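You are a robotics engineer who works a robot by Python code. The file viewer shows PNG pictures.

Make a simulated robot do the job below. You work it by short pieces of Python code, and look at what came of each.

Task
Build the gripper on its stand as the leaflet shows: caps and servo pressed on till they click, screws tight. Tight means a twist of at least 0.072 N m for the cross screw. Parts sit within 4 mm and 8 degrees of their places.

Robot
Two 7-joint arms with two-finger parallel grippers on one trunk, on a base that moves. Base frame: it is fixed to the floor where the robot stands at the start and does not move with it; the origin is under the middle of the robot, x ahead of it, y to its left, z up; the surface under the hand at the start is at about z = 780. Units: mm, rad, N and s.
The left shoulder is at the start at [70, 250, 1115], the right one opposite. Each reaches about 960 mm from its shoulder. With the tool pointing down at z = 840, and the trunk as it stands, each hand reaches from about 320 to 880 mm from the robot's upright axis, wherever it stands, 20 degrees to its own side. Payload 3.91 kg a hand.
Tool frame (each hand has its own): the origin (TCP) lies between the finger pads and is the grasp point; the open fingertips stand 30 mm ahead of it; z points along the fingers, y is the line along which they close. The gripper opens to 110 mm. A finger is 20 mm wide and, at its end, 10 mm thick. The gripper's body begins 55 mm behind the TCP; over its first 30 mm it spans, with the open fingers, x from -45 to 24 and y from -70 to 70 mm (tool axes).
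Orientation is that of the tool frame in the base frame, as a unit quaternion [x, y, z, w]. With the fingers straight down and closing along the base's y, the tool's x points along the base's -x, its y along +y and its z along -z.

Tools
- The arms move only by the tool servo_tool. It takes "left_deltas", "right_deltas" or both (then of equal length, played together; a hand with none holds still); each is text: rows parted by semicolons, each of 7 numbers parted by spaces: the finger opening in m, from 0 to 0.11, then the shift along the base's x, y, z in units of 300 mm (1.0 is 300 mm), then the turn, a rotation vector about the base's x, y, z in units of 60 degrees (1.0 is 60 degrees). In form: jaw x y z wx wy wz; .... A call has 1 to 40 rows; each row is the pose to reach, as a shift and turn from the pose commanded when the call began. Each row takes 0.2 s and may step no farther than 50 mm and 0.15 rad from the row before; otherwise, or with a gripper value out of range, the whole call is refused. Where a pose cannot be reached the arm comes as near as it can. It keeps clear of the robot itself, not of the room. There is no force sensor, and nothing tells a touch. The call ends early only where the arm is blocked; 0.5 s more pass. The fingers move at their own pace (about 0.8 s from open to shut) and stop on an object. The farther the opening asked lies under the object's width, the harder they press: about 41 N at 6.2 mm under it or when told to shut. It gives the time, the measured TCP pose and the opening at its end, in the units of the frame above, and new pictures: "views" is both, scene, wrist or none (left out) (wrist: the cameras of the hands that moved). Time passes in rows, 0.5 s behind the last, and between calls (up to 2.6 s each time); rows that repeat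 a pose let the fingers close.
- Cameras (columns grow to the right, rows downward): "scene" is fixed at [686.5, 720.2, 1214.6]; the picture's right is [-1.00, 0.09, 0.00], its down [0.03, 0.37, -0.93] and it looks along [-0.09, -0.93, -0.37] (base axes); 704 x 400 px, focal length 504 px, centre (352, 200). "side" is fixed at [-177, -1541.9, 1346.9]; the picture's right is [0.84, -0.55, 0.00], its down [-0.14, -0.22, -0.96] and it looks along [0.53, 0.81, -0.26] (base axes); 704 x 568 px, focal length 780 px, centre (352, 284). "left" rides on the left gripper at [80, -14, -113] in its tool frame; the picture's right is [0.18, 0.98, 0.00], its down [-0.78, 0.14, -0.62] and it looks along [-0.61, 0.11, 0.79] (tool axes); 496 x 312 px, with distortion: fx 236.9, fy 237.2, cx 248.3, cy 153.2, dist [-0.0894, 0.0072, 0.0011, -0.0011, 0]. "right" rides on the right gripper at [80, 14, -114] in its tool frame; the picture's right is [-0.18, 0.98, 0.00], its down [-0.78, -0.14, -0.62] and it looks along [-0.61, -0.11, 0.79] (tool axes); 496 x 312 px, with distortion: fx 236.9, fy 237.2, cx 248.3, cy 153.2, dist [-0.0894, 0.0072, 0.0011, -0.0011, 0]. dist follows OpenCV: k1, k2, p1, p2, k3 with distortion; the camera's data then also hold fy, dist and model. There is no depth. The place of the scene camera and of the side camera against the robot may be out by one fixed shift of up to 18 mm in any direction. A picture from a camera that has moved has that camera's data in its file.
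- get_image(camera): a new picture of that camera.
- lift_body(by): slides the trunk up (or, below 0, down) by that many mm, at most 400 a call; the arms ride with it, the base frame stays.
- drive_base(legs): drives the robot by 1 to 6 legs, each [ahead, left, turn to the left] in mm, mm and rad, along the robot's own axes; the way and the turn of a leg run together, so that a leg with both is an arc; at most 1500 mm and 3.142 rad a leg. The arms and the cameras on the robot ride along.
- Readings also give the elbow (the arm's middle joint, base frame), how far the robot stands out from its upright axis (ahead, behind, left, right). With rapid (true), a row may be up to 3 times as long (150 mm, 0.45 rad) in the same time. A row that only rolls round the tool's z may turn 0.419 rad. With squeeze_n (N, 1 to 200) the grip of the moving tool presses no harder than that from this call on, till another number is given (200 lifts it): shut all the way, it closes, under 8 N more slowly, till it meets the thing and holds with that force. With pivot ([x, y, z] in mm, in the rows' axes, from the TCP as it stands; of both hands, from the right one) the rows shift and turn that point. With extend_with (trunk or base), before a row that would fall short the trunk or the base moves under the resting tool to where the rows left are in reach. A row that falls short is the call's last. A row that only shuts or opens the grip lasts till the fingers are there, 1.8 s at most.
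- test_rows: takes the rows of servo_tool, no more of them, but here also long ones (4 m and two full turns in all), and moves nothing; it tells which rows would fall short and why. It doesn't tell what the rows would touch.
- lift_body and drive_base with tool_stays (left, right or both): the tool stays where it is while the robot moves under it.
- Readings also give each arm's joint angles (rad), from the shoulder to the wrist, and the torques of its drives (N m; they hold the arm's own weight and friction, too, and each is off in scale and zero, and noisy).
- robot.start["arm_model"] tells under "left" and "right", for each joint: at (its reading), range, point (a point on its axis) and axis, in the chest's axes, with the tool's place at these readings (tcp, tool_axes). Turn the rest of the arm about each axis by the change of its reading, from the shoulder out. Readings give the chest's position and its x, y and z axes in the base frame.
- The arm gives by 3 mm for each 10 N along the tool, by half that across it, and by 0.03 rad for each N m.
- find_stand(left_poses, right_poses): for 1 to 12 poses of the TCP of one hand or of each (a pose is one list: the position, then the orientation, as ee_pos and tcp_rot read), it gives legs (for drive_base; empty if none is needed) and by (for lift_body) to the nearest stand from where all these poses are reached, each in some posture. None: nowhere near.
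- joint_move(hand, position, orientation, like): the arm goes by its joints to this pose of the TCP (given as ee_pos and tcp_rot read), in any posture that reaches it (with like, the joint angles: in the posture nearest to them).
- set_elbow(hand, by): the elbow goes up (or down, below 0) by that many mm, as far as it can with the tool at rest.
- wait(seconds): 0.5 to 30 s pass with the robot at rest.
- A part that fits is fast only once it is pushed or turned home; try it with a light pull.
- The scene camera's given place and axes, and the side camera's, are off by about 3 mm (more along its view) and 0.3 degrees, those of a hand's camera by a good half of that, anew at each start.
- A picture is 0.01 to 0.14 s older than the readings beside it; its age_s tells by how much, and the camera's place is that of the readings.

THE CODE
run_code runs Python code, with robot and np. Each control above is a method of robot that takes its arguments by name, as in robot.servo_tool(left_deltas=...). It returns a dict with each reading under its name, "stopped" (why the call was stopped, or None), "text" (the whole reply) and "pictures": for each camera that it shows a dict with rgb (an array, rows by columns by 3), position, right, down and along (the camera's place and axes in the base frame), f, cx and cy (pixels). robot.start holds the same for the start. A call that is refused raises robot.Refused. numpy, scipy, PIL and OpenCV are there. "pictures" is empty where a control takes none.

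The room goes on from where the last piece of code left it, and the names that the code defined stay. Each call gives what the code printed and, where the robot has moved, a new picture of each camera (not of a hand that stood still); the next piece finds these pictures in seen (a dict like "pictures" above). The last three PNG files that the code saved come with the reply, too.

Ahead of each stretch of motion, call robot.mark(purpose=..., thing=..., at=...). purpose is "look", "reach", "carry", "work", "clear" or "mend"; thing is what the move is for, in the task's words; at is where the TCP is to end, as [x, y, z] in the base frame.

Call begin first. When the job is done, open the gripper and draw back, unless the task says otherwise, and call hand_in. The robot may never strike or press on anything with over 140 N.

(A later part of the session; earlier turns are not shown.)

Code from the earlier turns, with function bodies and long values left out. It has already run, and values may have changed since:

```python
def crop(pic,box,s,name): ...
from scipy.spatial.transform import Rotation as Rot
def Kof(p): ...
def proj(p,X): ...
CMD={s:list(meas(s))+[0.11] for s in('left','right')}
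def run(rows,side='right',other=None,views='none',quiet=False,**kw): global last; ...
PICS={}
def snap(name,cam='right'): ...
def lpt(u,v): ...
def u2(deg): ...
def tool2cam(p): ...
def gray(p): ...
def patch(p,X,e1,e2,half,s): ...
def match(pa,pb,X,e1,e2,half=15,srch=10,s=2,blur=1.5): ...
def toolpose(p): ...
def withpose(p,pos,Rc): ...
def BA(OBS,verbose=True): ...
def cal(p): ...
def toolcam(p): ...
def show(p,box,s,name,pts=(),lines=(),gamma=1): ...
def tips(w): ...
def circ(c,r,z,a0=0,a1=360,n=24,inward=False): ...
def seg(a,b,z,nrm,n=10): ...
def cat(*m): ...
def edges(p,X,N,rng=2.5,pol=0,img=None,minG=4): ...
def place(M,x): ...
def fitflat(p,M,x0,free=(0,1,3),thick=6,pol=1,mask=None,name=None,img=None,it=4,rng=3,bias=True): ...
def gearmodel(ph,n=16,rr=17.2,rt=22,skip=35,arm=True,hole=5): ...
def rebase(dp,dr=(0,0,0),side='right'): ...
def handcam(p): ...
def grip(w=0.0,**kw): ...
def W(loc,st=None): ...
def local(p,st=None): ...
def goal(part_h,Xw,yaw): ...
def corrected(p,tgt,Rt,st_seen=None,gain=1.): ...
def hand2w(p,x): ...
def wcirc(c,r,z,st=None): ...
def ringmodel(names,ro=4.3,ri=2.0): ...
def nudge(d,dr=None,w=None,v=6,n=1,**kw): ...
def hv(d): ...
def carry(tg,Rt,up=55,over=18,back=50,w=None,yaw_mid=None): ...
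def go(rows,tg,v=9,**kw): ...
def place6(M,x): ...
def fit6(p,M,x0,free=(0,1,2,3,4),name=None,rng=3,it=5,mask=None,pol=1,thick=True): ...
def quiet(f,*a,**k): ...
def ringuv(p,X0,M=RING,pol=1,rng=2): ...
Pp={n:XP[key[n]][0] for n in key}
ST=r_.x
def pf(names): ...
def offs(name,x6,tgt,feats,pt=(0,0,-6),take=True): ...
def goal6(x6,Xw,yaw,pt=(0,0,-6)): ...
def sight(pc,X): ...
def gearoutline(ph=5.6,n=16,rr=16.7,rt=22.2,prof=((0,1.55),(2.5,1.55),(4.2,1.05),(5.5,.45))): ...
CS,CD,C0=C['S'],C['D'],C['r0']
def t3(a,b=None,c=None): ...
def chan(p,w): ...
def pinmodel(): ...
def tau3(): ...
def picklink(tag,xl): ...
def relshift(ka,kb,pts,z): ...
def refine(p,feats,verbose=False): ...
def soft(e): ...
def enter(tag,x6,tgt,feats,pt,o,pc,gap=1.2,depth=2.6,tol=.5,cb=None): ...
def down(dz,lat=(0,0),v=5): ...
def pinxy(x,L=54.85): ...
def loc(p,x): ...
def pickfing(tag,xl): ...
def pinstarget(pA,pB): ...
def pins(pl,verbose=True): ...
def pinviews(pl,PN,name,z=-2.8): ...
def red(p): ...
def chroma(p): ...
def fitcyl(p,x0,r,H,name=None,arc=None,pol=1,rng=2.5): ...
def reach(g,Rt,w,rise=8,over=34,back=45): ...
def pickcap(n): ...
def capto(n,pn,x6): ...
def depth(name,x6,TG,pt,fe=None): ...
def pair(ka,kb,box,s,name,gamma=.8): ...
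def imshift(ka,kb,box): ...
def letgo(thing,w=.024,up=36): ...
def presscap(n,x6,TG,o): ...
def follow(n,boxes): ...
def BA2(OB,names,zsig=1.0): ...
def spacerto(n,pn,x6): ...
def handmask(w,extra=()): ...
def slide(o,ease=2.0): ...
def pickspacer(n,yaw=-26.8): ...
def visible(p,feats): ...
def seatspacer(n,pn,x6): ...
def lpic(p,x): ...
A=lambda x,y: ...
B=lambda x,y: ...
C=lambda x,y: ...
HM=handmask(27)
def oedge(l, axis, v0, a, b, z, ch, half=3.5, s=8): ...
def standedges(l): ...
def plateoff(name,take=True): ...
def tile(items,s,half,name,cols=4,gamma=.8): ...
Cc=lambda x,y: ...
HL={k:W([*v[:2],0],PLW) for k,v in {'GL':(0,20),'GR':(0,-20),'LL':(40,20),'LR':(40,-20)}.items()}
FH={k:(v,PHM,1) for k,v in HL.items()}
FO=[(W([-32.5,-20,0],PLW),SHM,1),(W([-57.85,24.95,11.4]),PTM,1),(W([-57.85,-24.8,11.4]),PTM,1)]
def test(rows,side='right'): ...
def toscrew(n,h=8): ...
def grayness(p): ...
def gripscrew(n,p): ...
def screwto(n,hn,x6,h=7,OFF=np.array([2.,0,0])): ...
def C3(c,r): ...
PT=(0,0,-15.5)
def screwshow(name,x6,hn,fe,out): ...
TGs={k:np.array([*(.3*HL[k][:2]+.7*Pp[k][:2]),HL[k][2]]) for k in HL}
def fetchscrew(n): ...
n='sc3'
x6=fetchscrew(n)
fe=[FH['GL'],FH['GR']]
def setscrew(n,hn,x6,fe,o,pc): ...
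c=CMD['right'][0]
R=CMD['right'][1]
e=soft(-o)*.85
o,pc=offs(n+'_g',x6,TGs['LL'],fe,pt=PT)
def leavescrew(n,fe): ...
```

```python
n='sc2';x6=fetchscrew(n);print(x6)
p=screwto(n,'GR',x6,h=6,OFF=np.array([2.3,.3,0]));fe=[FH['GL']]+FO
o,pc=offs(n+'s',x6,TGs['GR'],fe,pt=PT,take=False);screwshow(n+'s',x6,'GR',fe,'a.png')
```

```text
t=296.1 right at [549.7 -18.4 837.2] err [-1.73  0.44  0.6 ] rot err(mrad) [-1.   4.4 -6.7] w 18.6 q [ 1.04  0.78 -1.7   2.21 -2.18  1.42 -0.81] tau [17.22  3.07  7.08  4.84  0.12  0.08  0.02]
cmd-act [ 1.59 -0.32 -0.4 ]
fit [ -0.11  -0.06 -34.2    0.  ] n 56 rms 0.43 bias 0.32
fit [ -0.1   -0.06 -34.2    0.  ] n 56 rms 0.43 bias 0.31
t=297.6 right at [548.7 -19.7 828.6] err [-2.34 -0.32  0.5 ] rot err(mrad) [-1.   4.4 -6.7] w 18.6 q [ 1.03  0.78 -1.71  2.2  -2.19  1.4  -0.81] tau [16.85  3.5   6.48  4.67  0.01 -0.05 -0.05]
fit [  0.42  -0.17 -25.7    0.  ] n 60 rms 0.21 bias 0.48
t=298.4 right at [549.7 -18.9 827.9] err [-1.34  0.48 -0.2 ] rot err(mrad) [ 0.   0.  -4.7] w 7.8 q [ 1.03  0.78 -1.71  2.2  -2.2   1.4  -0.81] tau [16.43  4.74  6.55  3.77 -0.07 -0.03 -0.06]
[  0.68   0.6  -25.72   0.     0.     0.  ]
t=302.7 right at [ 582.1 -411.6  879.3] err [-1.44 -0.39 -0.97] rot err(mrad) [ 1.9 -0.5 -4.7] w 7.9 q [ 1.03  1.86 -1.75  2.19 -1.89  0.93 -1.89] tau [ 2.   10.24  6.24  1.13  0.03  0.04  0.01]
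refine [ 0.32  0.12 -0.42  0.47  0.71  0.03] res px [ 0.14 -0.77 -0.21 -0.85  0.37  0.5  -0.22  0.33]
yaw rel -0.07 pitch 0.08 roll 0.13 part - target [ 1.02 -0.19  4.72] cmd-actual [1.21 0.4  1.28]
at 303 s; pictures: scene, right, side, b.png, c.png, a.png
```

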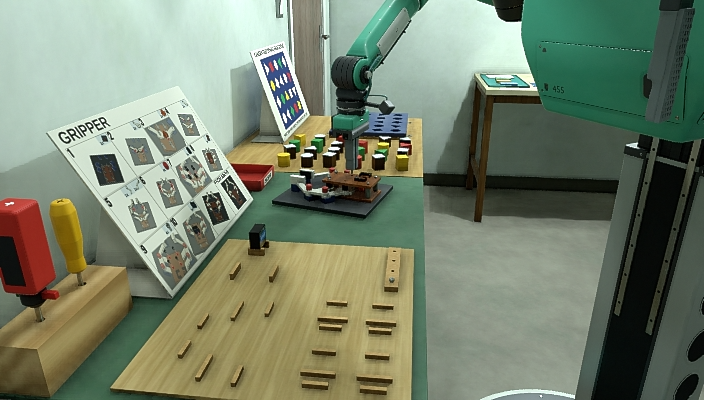

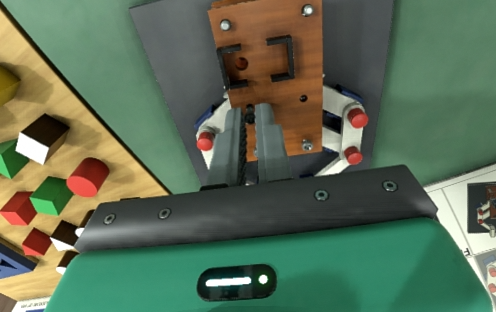

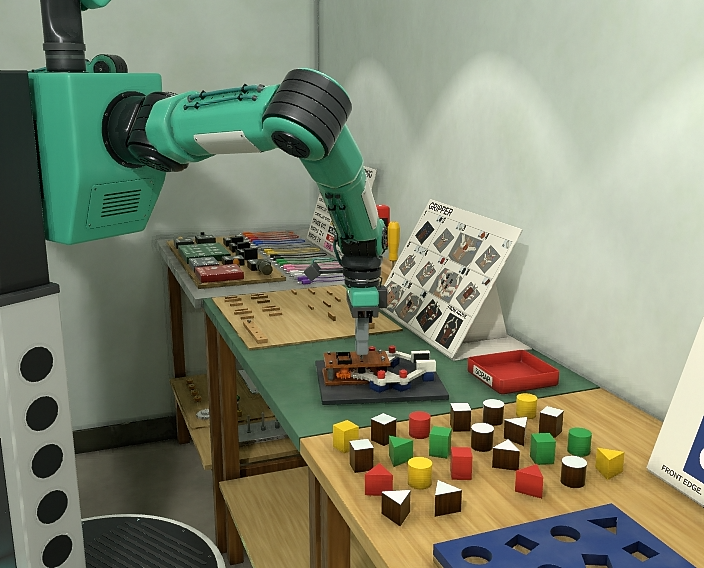

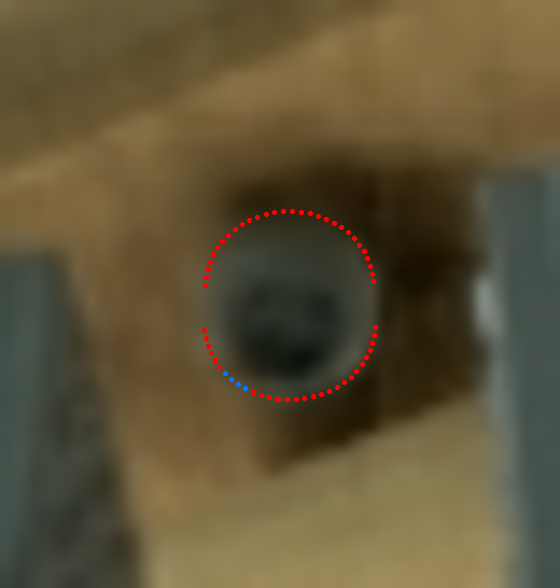

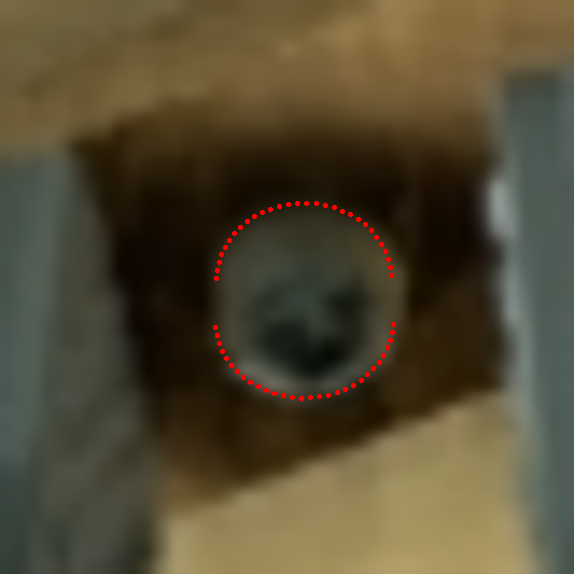

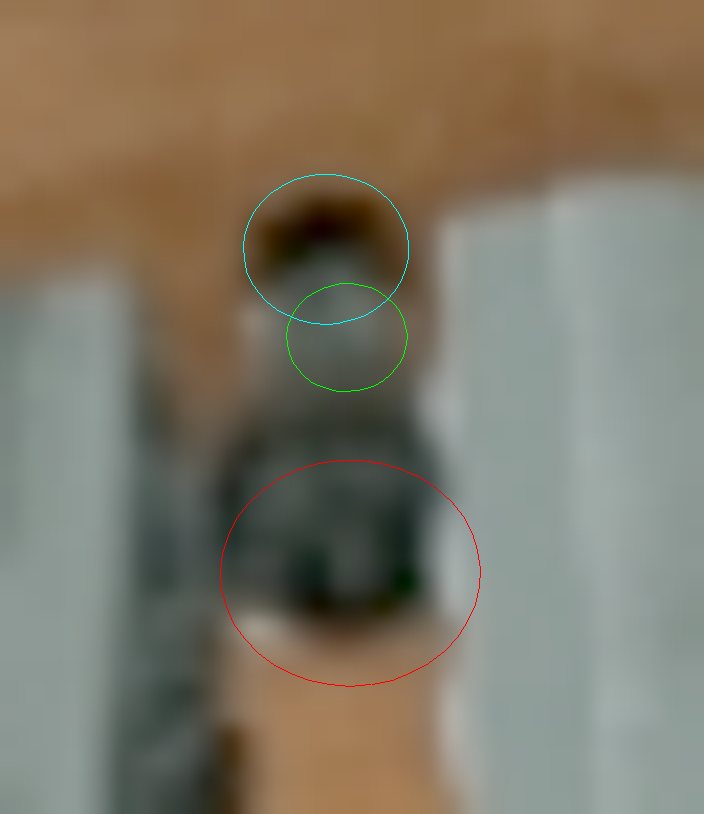

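```python
def screwinhand(name,x6,out='a.png',far=True):
    hp=grayness(handcam(PICS[name]))
    A=circ((0,0),2.05,-15.3,130,250,n=14);S=seg((0,-2.1),(0,-2.1),0,(0,-1),8);S[0][:,2]=np.linspace(-14,-9,8)
    Hf=circ((0,0),4.1,0,-45,25,n=12)
    M=cat(A,S,Hf) if far else cat(A,S)
    x=fitflat(hp,M,[*x6[:3],0],free=(0,1),thick=0,rng=3,name=out,bias=False)
    return np.array([*x[:3],0,0,0])
xs=screwinhand('sc2s',x6+[-1.2,-.3,0,0,0,0])
screwinhand('sc3s',[1.14,.6,-26.23],'b.png',far=False);screwinhand('sc2s',xs,None,far=False);screwinhand('sc4s',[1.3,.6,-26.6],None,far=False)
pc=cal(PICS['sc2s'])
for f in [FH['GL']]+FO: print(Rot.from_euler('z',-ST[3],degrees=True).apply(ringuv(pc,f[0],f[1])[1]-f[0]))
print(Rot.from_euler('z',-ST[3],degrees=True).apply(fitflat(pc,circ((0,0),2.8,0,90-27,270-27,inward=True),[*HL['GR'],0],free=(0,1),thick=0,bias=False,name='c.png')[:3]-HL['GR']))
```

```text
fit [ -2.29  -0.23 -25.72   0.  ] n 24 rms 0.47 bias -0.00
fit [  0.44   0.19 -26.23   0.  ] n 20 rms 0.38 bias -0.00
fit [ -0.33  -0.48 -25.72   0.  ] n 18 rms 0.41 bias 0.00
fit [  1.27   0.23 -26.6    0.  ] n 22 rms 0.45 bias 0.00
[ 0.62 -0.32  0.  ]
[ 0.52 -0.26  0.  ]
[0.45 0.13 0.  ]
[-0.31 -0.16  0.  ]
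fit [ 582.66 -411.91  833.05    0.  ] n 24 rms 0.46 bias -0.00
[ 0.77 -0.31  0.  ]
at 303 s; pictures: a.png, b.png, c.png
```

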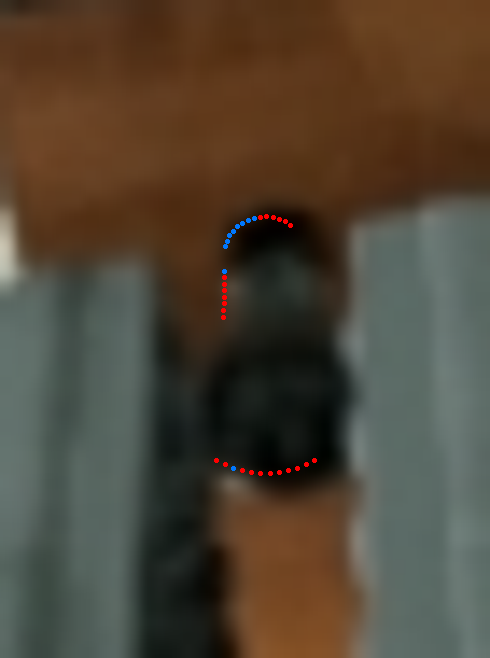

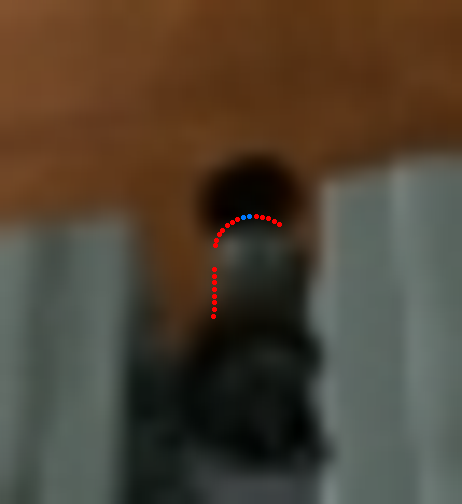

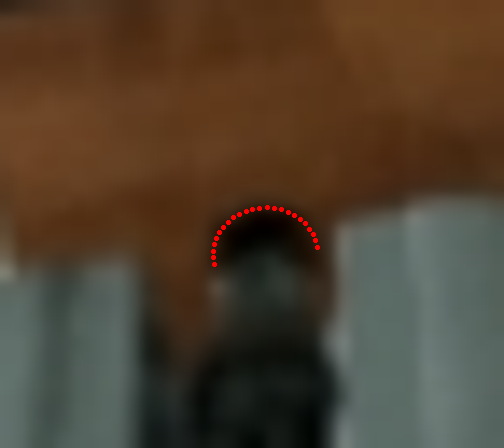

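```python
x6=np.array([-.5,.05,-25.7,0,0,0]);fe=[FH['GL'],FO[0]]
o,pc=offs(n+'s',x6,TGs['GR'],fe,pt=PT,take=False)
def setscrew(n,hn,x6,fe,o,pc):
    TG=TGs[hn]
    o,pc=enter(n,x6,TG,fe,PT,o,pc,gap=1.6,depth=4)
    screwshow(n+'_in',x6,hn,fe,'a.png')
    assert o[2]<-2.5 and np.hypot(*o[:2])<1.5
    c=CMD['right'][0];R=CMD['right'][1];e=soft(-o)*.85;dz=7.2+o[2]
    run([(c+[e[0],e[1],-dz*f],R,0) for f in(.3,.7,1)])
    o,pc=offs(n+'_e',x6,TG,fe,pt=PT);screwshow(n+'_e',x6,hn,fe,'b.png')
    assert o[2]<-5.5
    leavescrew(n,fe)
setscrew(n,'GR',x6,fe,o,pc)
```

```text
refine [-0.33  0.49 -0.07  0.07  0.12  0.32] res px [ 0.05 -0.06 -0.04  0.03]
yaw rel -0.06 pitch 0.04 roll 0.13 part - target [-0.91  0.21  5.09] cmd-actual [1.86 0.03 0.93]
refine [-0.16  0.36 -0.4  -0.03  0.16  0.33] res px [ 0.   -0.1   0.01  0.07]
yaw rel -0.09 pitch 0.04 roll 0.11 part - target [-0.83  0.33  2.66] cmd-actual [ 2.08 -0.12 -0.12]
t=304.3 right at [ 582.1 -409.6  874.4] err [-2.2   1.82  4.27] rot err(mrad) [ 1.5 -2.4 -4.7] w 7.9 q [ 1.03  1.84 -1.75  2.19 -1.9   0.91 -1.88] tau [-0.3   7.96  3.97  0.27  0.   -0.29 -0.08]
refine [-0.21 -0.46 -0.2  -0.18  0.2   0.49] res px [ 0.01 -0.11 -0.03  0.1 ]
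yaw rel -0.05 pitch -0.04 roll 0.16 part - target [-0.82  1.34  0.23] cmd-actual [ 2.6  -1.31 -4.35]
Traceback (most recent call last):
  File "code126", line 13, in <module>
    setscrew(n,'GR',x6,fe,o,pc)
    ~~~~~~~~^^^^^^^^^^^^^^^^^^^
  File "code126", line 7, in setscrew
    assert o[2]<-2.5 and np.hypot(*o[:2])<1.5
           ^^^^^^^^^^^^^^^^^^^^^^^^^^^^^^^^^^
AssertionError
at 304 s; pictures: scene, right, side, a.png
```

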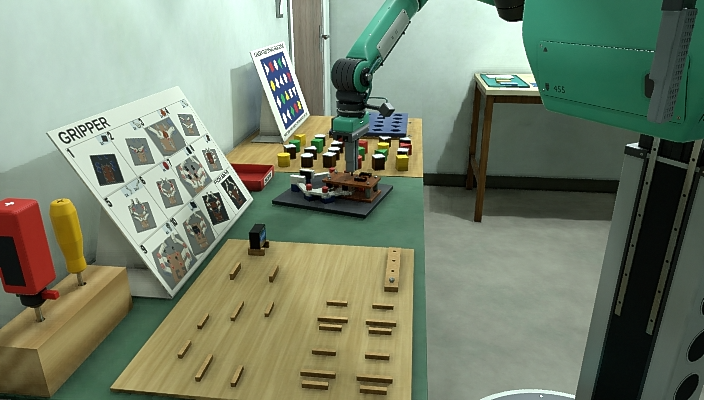

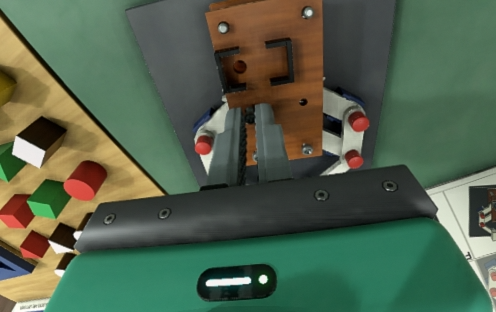

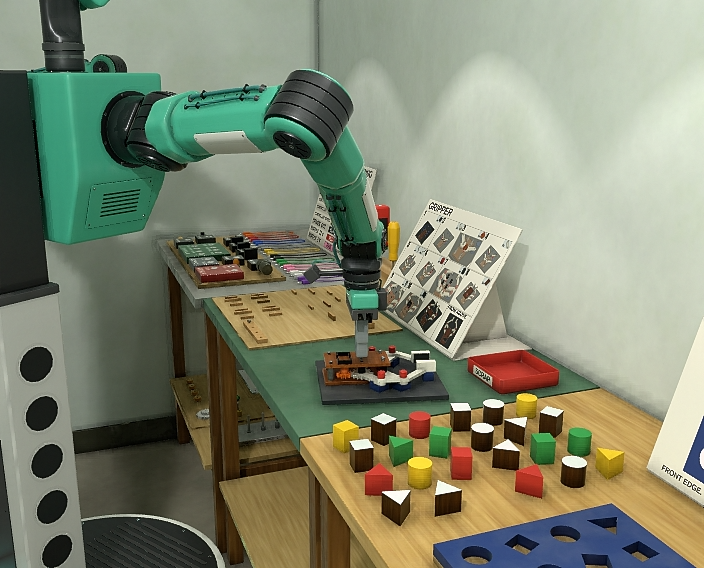

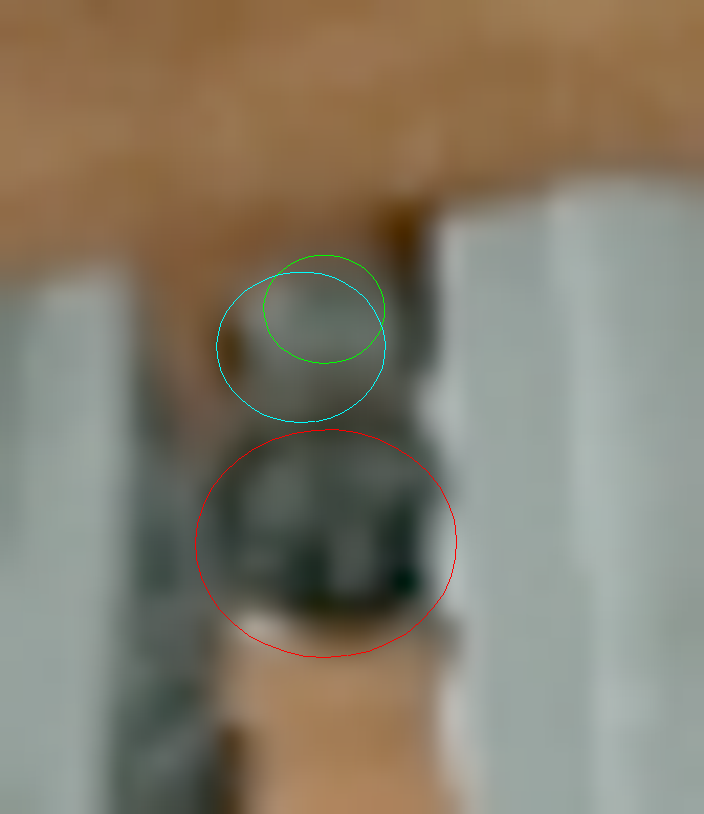

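```python
robot.mark(purpose='mend',thing='screw',at=(CMD['right'][0]-[0,0,3]).tolist())
c=CMD['right'][0];R=CMD['right'][1];e=np.array([.4,-.25])
run([(c+[e[0]*f,e[1]*f,d],R,0) for f,d in((.3,3),(1,5.3))])
o,pc=offs(n+'_m',x6,TGs['GR'],fe,pt=PT);screwshow(n+'_m',x6,'GR',fe,'a.png')
```

```text
t=305.2 right at [ 582.5 -412.4  873.8] err [-2.2  -0.73 -1.63] rot err(mrad) [ 1.9 -0.5 -4.7] w 7.9 q [ 1.05  1.85 -1.77  2.19 -1.9   0.93 -1.89] tau [ 0.95 10.26  6.    1.64 -0.1  -0.12  0.  ]
refine [-0.13  1.07  0.21  0.19 -0.01  0.14] res px [ 0.08 -0.   -0.05 -0.01]
yaw rel -0.06 pitch 0.11 roll 0.09 part - target [-0.18  0.02  0.28] cmd-actual [ 2.24 -0.24  0.89]
at 305 s; pictures: scene, side, a.png
```

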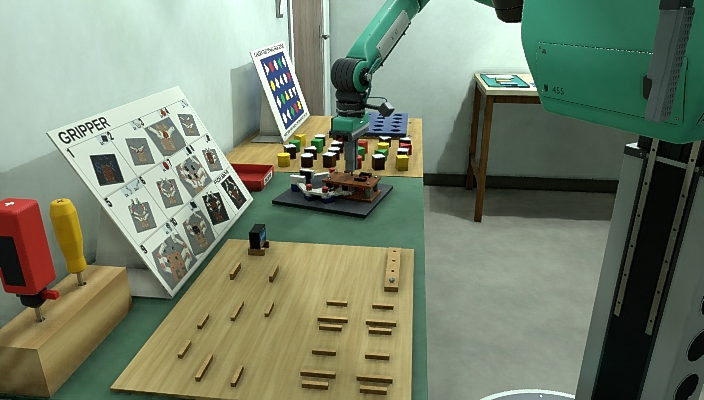

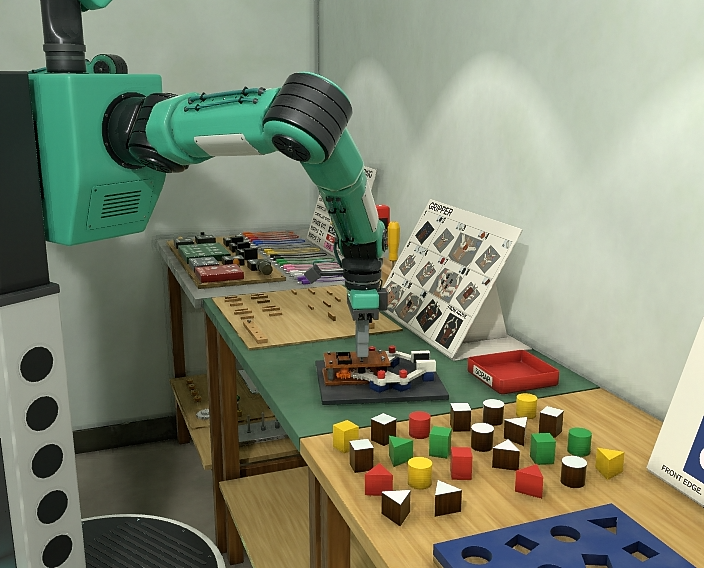

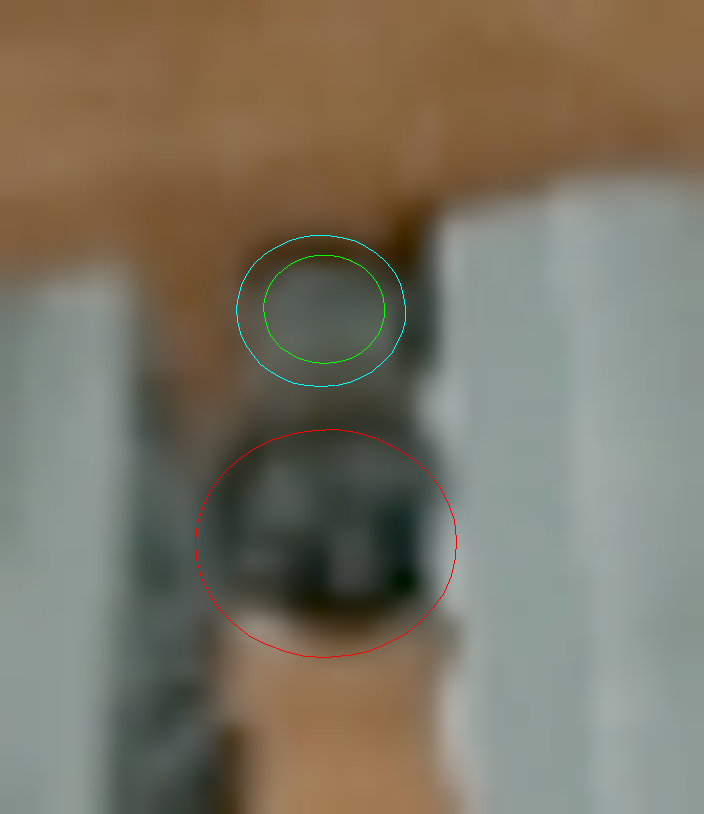

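```python
robot.mark(purpose='carry',thing='screw',at=(CMD['right'][0]-[0,0,8]).tolist())
c=CMD['right'][0];R=CMD['right'][1]
run([(c+[.15,0,-d],R,0) for d in(1.2,2.6,4)])
o,pc=offs(n+'_in',x6,TGs['GR'],fe,pt=PT);screwshow(n+'_in',x6,'GR',fe,'a.png')
def finishscrew(n,hn,x6,fe,o):
    c=CMD['right'][0];R=CMD['right'][1];e=soft(-o)*.85;dz=7.2+o[2]
    run([(c+[e[0],e[1],-dz*f],R,0) for f in(.3,.7,1)])
    o,pc=offs(n+'_e',x6,TGs[hn],fe,pt=PT);screwshow(n+'_e',x6,hn,fe,'b.png')
    assert o[2]<-5.5
    leavescrew(n,fe)
if o[2]<-1.8: finishscrew(n,'GR',x6,fe,o)
```

```text
t=306.0 right at [ 584.1 -410.8  871.4] err [-0.75  0.87 -0.03] rot err(mrad) [ 1.9 -0.5 -4.7] w 7.9 q [ 1.05  1.84 -1.77  2.18 -1.9   0.92 -1.88] tau [ 1.28 10.23  6.04  1.43 -0.05 -0.02  0.01]
refine [-0.62  0.04  0.25  0.06  0.05  0.13] res px [ 0.06  0.02 -0.07 -0.03]
yaw rel -0.08 pitch 0.05 roll 0.16 part - target [ 0.69  0.03 -3.07] cmd-actual [ 1.58 -0.22  0.24]
t=307.1 right at [ 583.2 -411.3  867.9] err [-1.4   0.38  0.61] rot err(mrad) [ 0.   0.  -4.7] w 7.9 q [ 1.05  1.84 -1.78  2.18 -1.91  0.91 -1.87] tau [ 1.8   9.51  7.11  2.19 -0.03 -0.29 -0.03]
refine [ 0.03 -0.08 -0.32 -0.14  0.18  0.48] res px [ 0.   -0.13 -0.    0.11]
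yaw rel -0.08 pitch 0.03 roll 0.05 part - target [ 0.15 -0.21 -7.06] cmd-actual [ 1.85 -0.07  0.11]
refine [ 0.9  -0.04  0.27 -0.02 -0.11  0.3 ] res px [ 0.06 -0.06 -0.03  0.09]
at 309 s; pictures: scene, right, side, a.png, b.png, c.png
```

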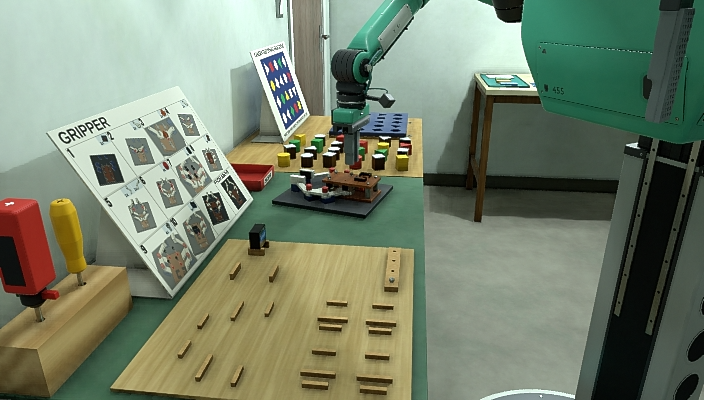

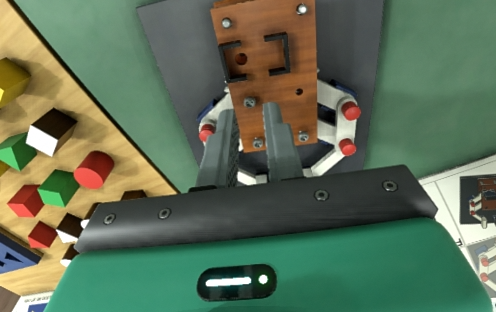

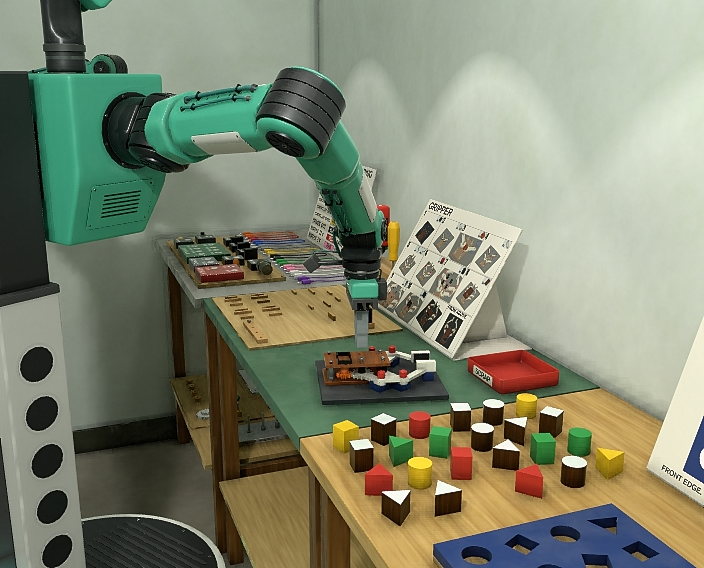

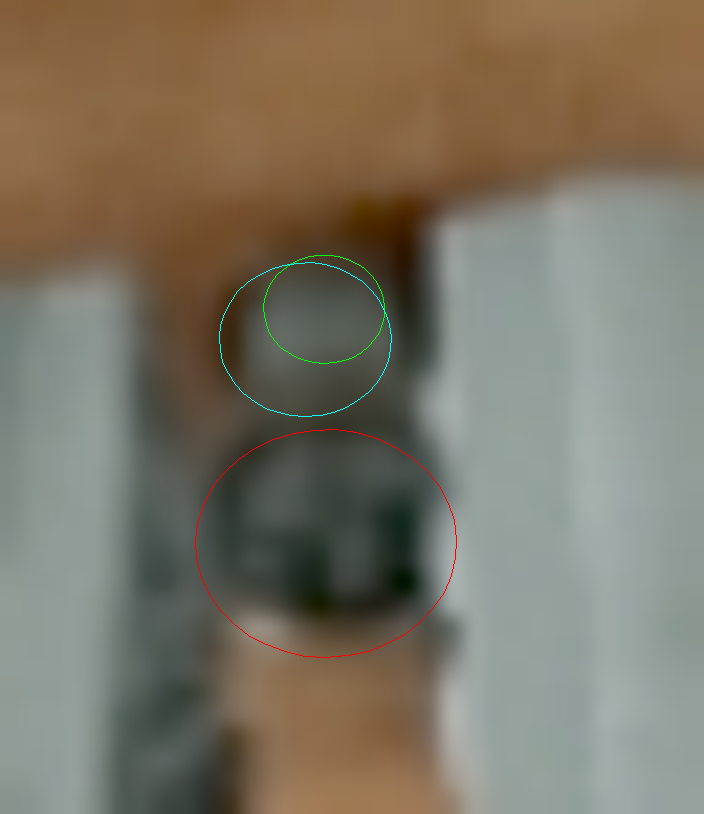

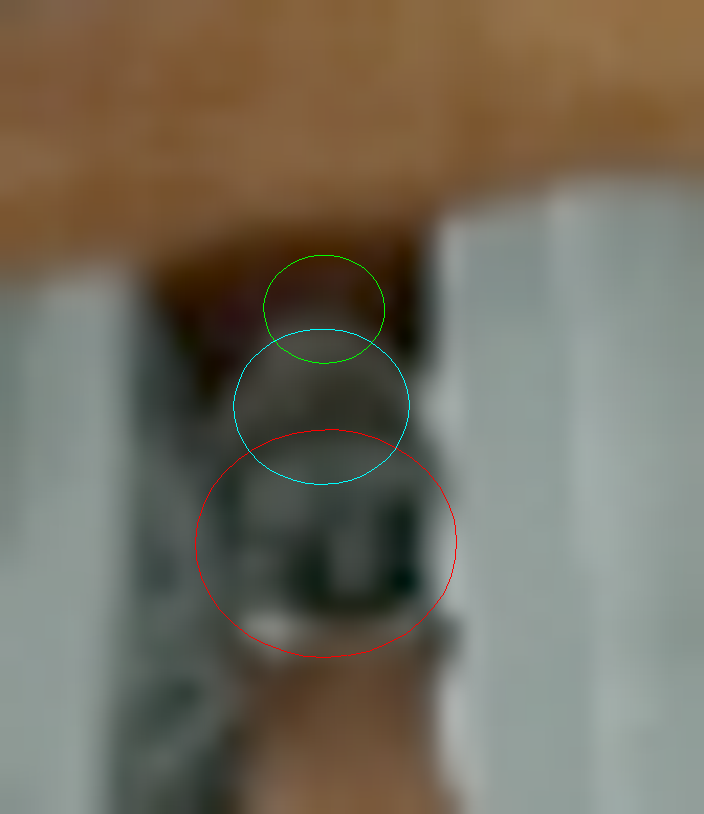

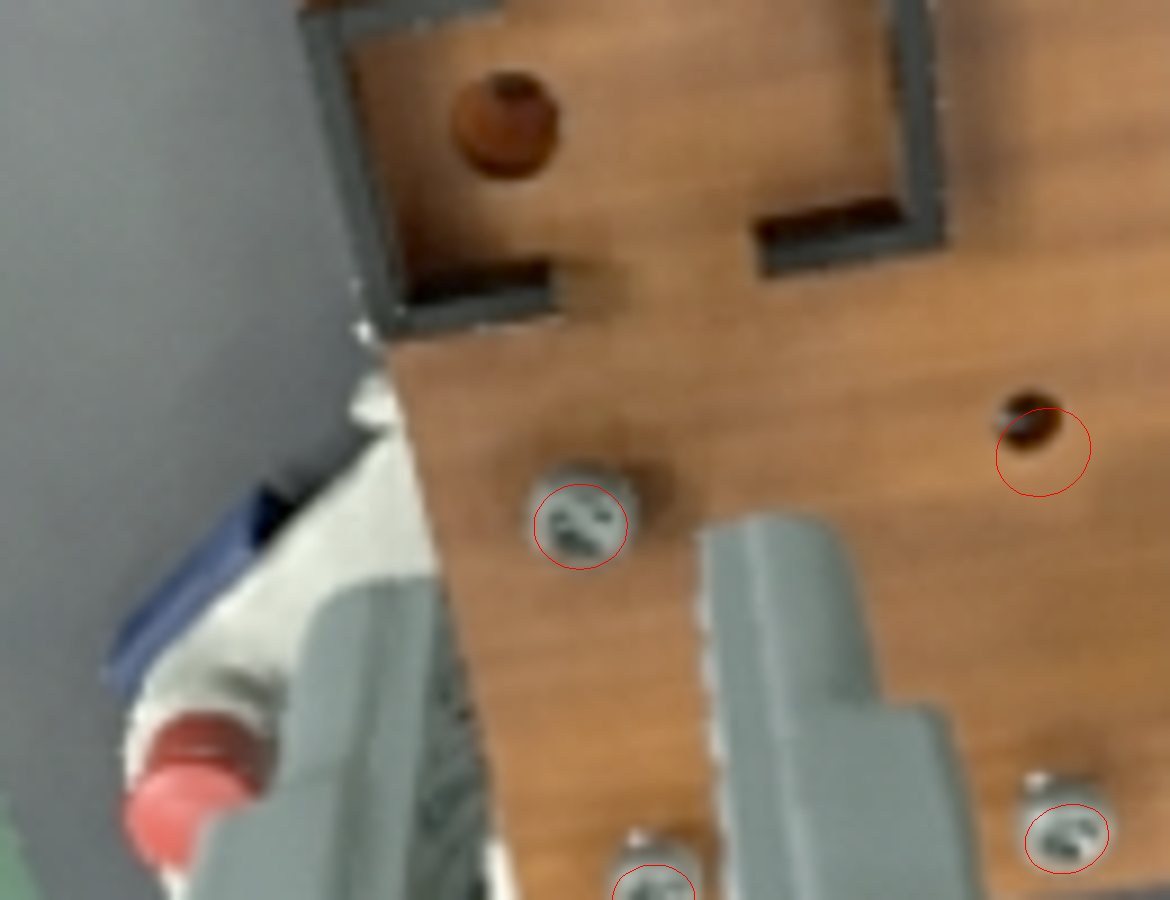

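```python
n='sc1';x6=fetchscrew(n);print(x6)
p=screwto(n,'GL',x6,h=6,OFF=np.array([2.1,.2,0]));fe=[FO[0]]
o,pc=offs(n+'s',x6,TGs['GL'],fe,pt=PT,take=False);screwshow(n+'s',x6,'GL',fe,'a.png')
```

```text
t=312.1 right at [558.   18.3 836.4] err [-1.43  2.04 -0.2 ] rot err(mrad) [ 0.   0.  -4.7] w 17.7 q [ 1.06  0.69 -1.68  2.14 -2.15  1.43 -0.8 ] tau [18.17  3.16  7.01  4.74  0.01  0.   -0.04]
cmd-act [ 1.58 -1.79  0.24]
fit [ -0.71  -1.47 -33.88   0.  ] n 60 rms 0.58 bias -0.46
fit [ -0.71  -1.47 -33.88   0.  ] n 60 rms 0.58 bias -0.46
t=313.2 right at [556.1  16.2 829.4] err [-1.75  1.45  0.98] rot err(mrad) [ 0.   0.  -4.7] w 17.7 q [ 1.05  0.69 -1.69  2.14 -2.16  1.42 -0.8 ] tau [17.24  2.68  6.82  4.44 -0.09  0.04  0.01]
fit [ -0.95   1.26 -25.7    0.  ] n 60 rms 0.33 bias 0.36
t=314.1 right at [556.3  16.1 829.8] err [-1.55  1.35  1.38] rot err(mrad) [-1.9  0.5 -6.7] w 7.5 q [ 1.05  0.69 -1.69  2.14 -2.16  1.42 -0.8 ] tau [16.61  2.58  6.04  4.59  0.12  0.   -0.01]
[ -0.27   0.6  -26.47   0.     0.     0.  ]
t=318.3 right at [ 599.9 -375.1  880.8] err [-2.58  1.07 -0.23] rot err(mrad) [-1.5  2.4 -6.7] w 7.5 q [ 1.06  1.77 -1.72  2.21 -1.91  1.   -1.79] tau [ 3.07  9.75  6.47  1.96 -0.04  0.04  0.02]
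refine [ 0.11 -0.11  0.06 -0.03 -0.01  0.03] res px [-0.    0.01]
yaw rel -0.14 pitch 0.08 roll -0.12 part - target [-0.13  0.37  6.2 ] cmd-actual [ 2.26 -0.26 -0.2 ]
at 318 s; pictures: scene, right, side, b.png, c.png, a.png
```

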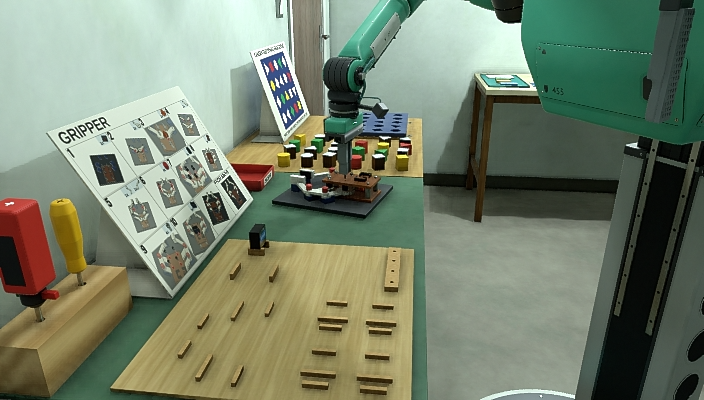

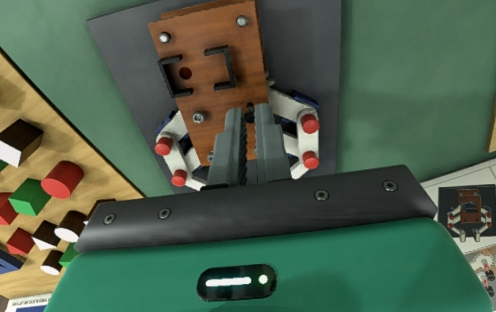

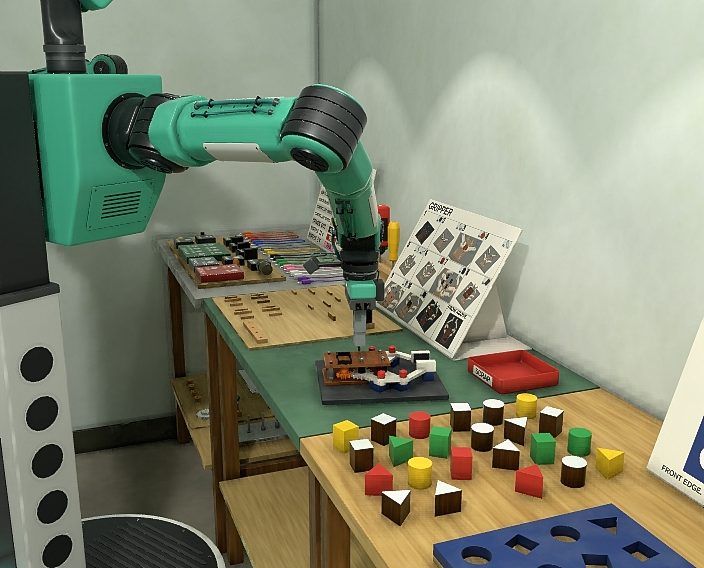

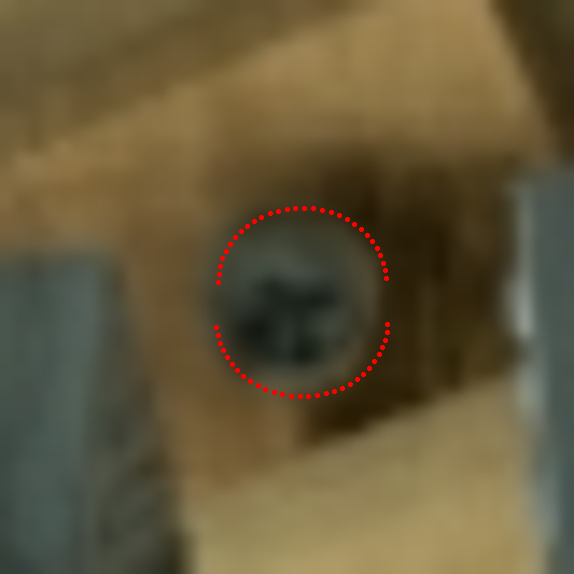

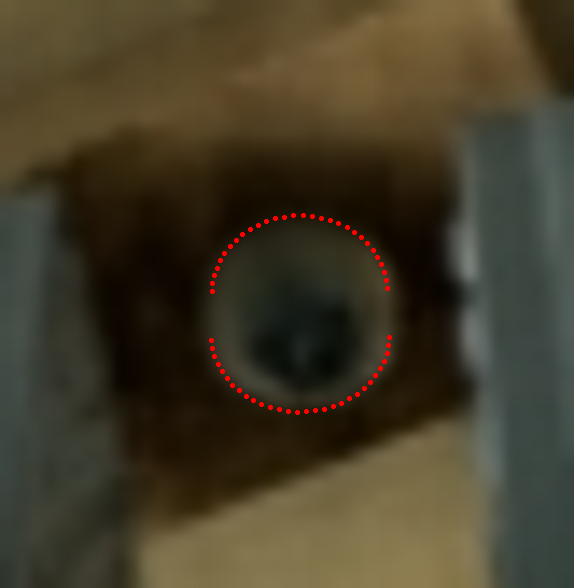

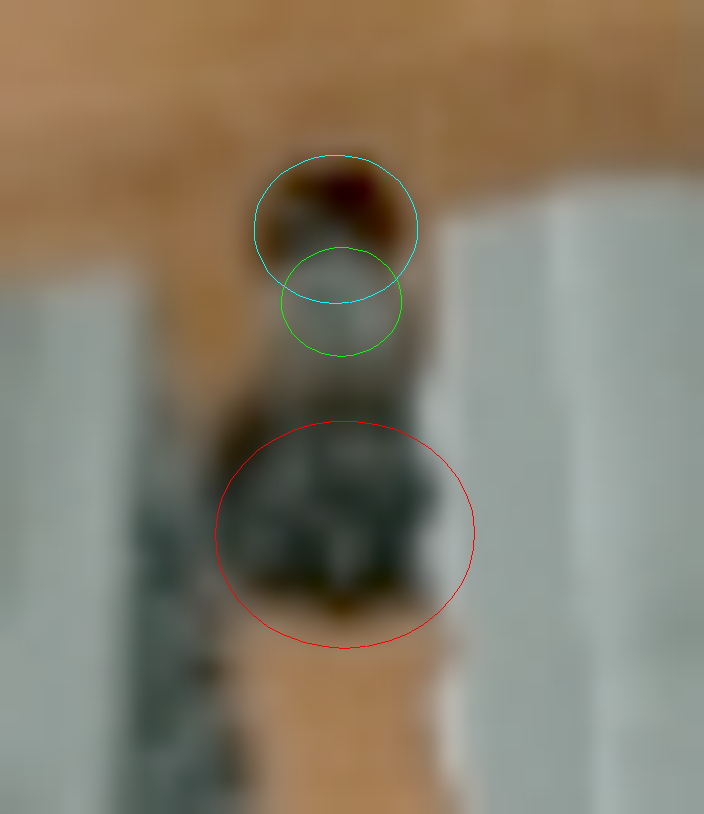

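```python
c=CMD['right'][0];R=CMD['right'][1];e=soft(-o);dz=o[2]-.9
run([(c+[e[0],e[1],-dz*f],R,0) for f in(.5,1)],quiet=True)
o,pc=offs(n+'_a',x6,TGs['GL'],fe,pt=PT)
if np.hypot(*o[:2])>.65:
    nudge(soft([-o[0],-o[1],0]),quiet=True);o,pc=offs(n+'_b',x6,TGs['GL'],fe,pt=PT)
c=CMD['right'][0];e=soft(-o)*.7;dz=o[2]+3
run([(c+[e[0],e[1],-dz*f],R,0) for f in(.3,.65,1)])
o,pc=offs(n+'_in',x6,TGs['GL'],fe,pt=PT);screwshow(n+'_in',x6,'GL',fe,'a.png')
if o[2]<-1.8: finishscrew(n,'GL',x6,fe,o)
```

```text
refine [ 0.11  0.41 -0.16  0.09 -0.06 -0.08] res px [ 0.02 -0.01]
yaw rel -0.18 pitch 0.09 roll -0.11 part - target [-0.25 -0.32  1.51] cmd-actual [ 2.42  0.29 -0.81]
t=320.0 right at [ 600.3 -375.9  872.2] err [-2.3   0.32  0.99] rot err(mrad) [-1.5  2.4 -6.7] w 7.5 q [ 1.05  1.76 -1.73  2.2  -1.92  0.98 -1.78] tau [ 2.97  9.91  5.98  1.72 -0.02 -0.04 -0.03]
refine [-0.23 -0.77  0.26 -0.14  0.1   0.12] res px [-0.03  0.02]
yaw rel -0.11 pitch 0.09 roll -0.13 part - target [-0.39 -0.19 -2.91] cmd-actual [ 2.62  0.25 -0.9 ]
t=321.1 right at [ 599.8 -375.8  867.5] err [-2.93  0.36  0.58] rot err(mrad) [ 0.5  1.9 -6.7] w 7.5 q [ 1.04  1.75 -1.74  2.19 -1.93  0.97 -1.77] tau [ 3.77  9.73  6.21  2.14 -0.14  0.12 -0.02]
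refine [ 0.06  0.47 -0.2   0.09 -0.05 -0.09] res px [ 0.02 -0.01]
yaw rel -0.10 pitch 0.10 roll -0.03 part - target [ 0.24  0.08 -8.22] cmd-actual [2.16 0.1  0.12]
refine [-0.15 -0.71  0.23 -0.2   0.09  0.12] res px [-0.03  0.02]
at 323 s; pictures: scene, right, side, a.png, b.png, c.png
```

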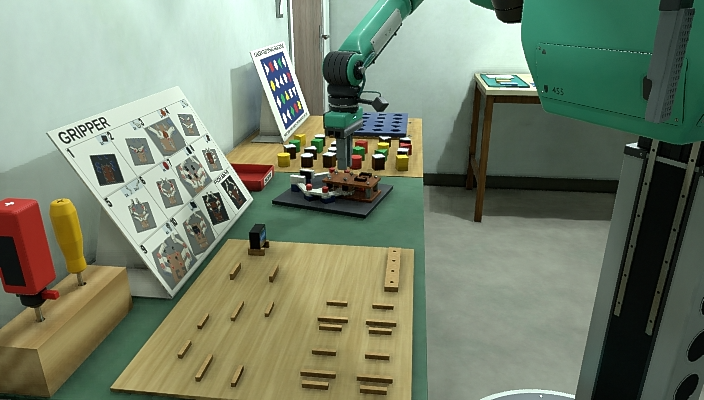

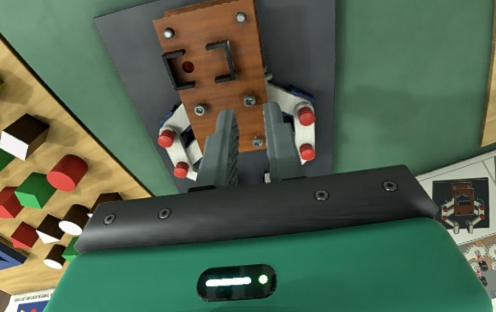

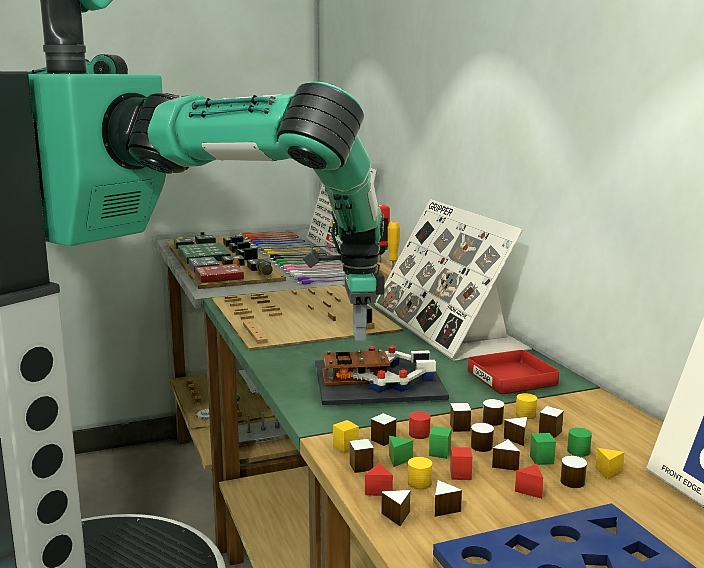

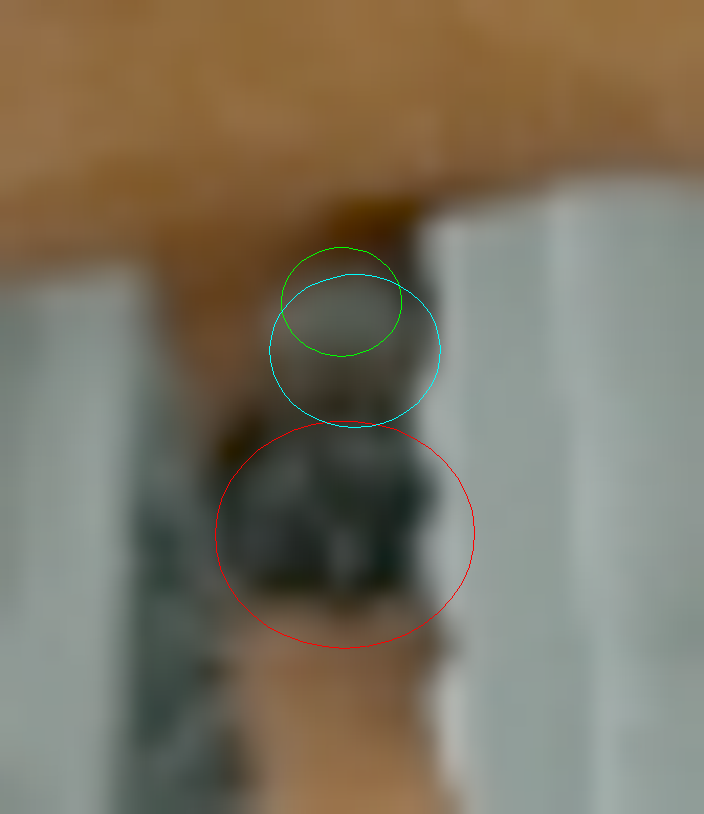

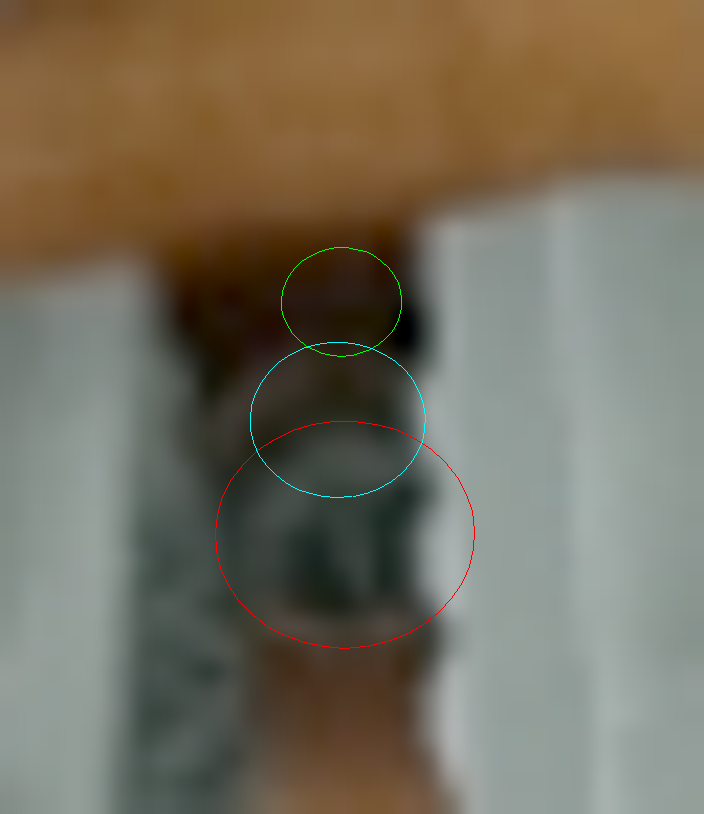

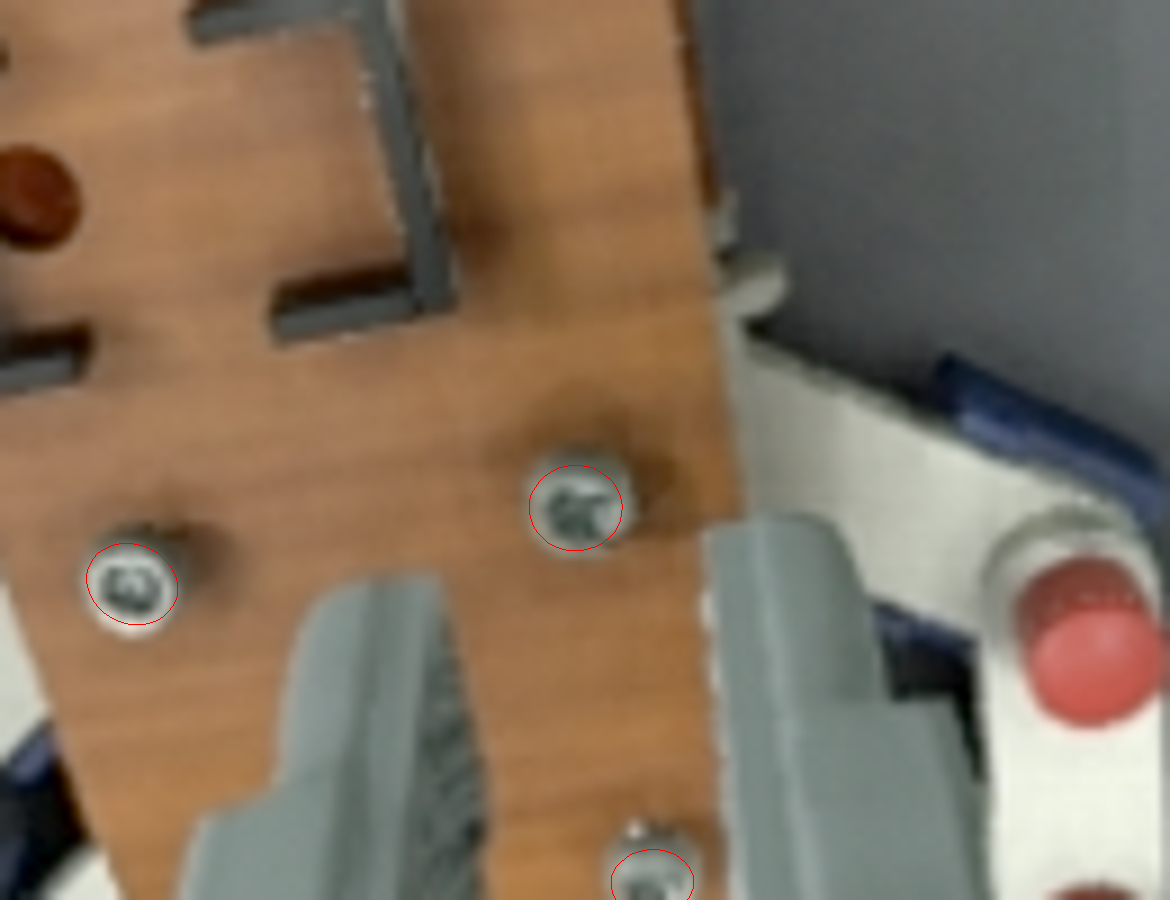

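```python
crop(CS,(0,185,110,335),8,'a.png');crop(CD,(358,195,408,275),14,'b.png')
for n_,p_ in PICS.items():
    if n_ in('S','D'):continue
    try: pc=cal(p_)
    except Exception: continue
    for X in([1015,185,950.],[1000,100,930.]):
        v=np.array(X)-pc['position'];uv=proj(pc,X)[0]
        if v@pc['along']>.5*np.linalg.norm(v) and 5<uv[0]<490 and 5<uv[1]<305 and not HM[int(uv[1]),int(uv[0])]:print(n_,X,uv.round())
print({k:(np.round(v,3) if k!='rgb' else v.shape) for k,v in CS.items() if k in('position','right','down','along','rgb','f')})
crop(C0,(0,0,496,312),2,'c.png')
```

```text
r0 [1015, 185, 950.0] [490. 252.]
{'position': array([ 684.86,  714.83, 1219.34]), 'right': array([-1.  ,  0.09, -0.  ]), 'down': array([ 0.03,  0.37, -0.93]), 'along': array([-0.09, -0.93, -0.37]), 'f': np.float64(504.0), 'rgb': (400, 704, 3)}
at 323 s; pictures: a.png, b.png, c.png
```

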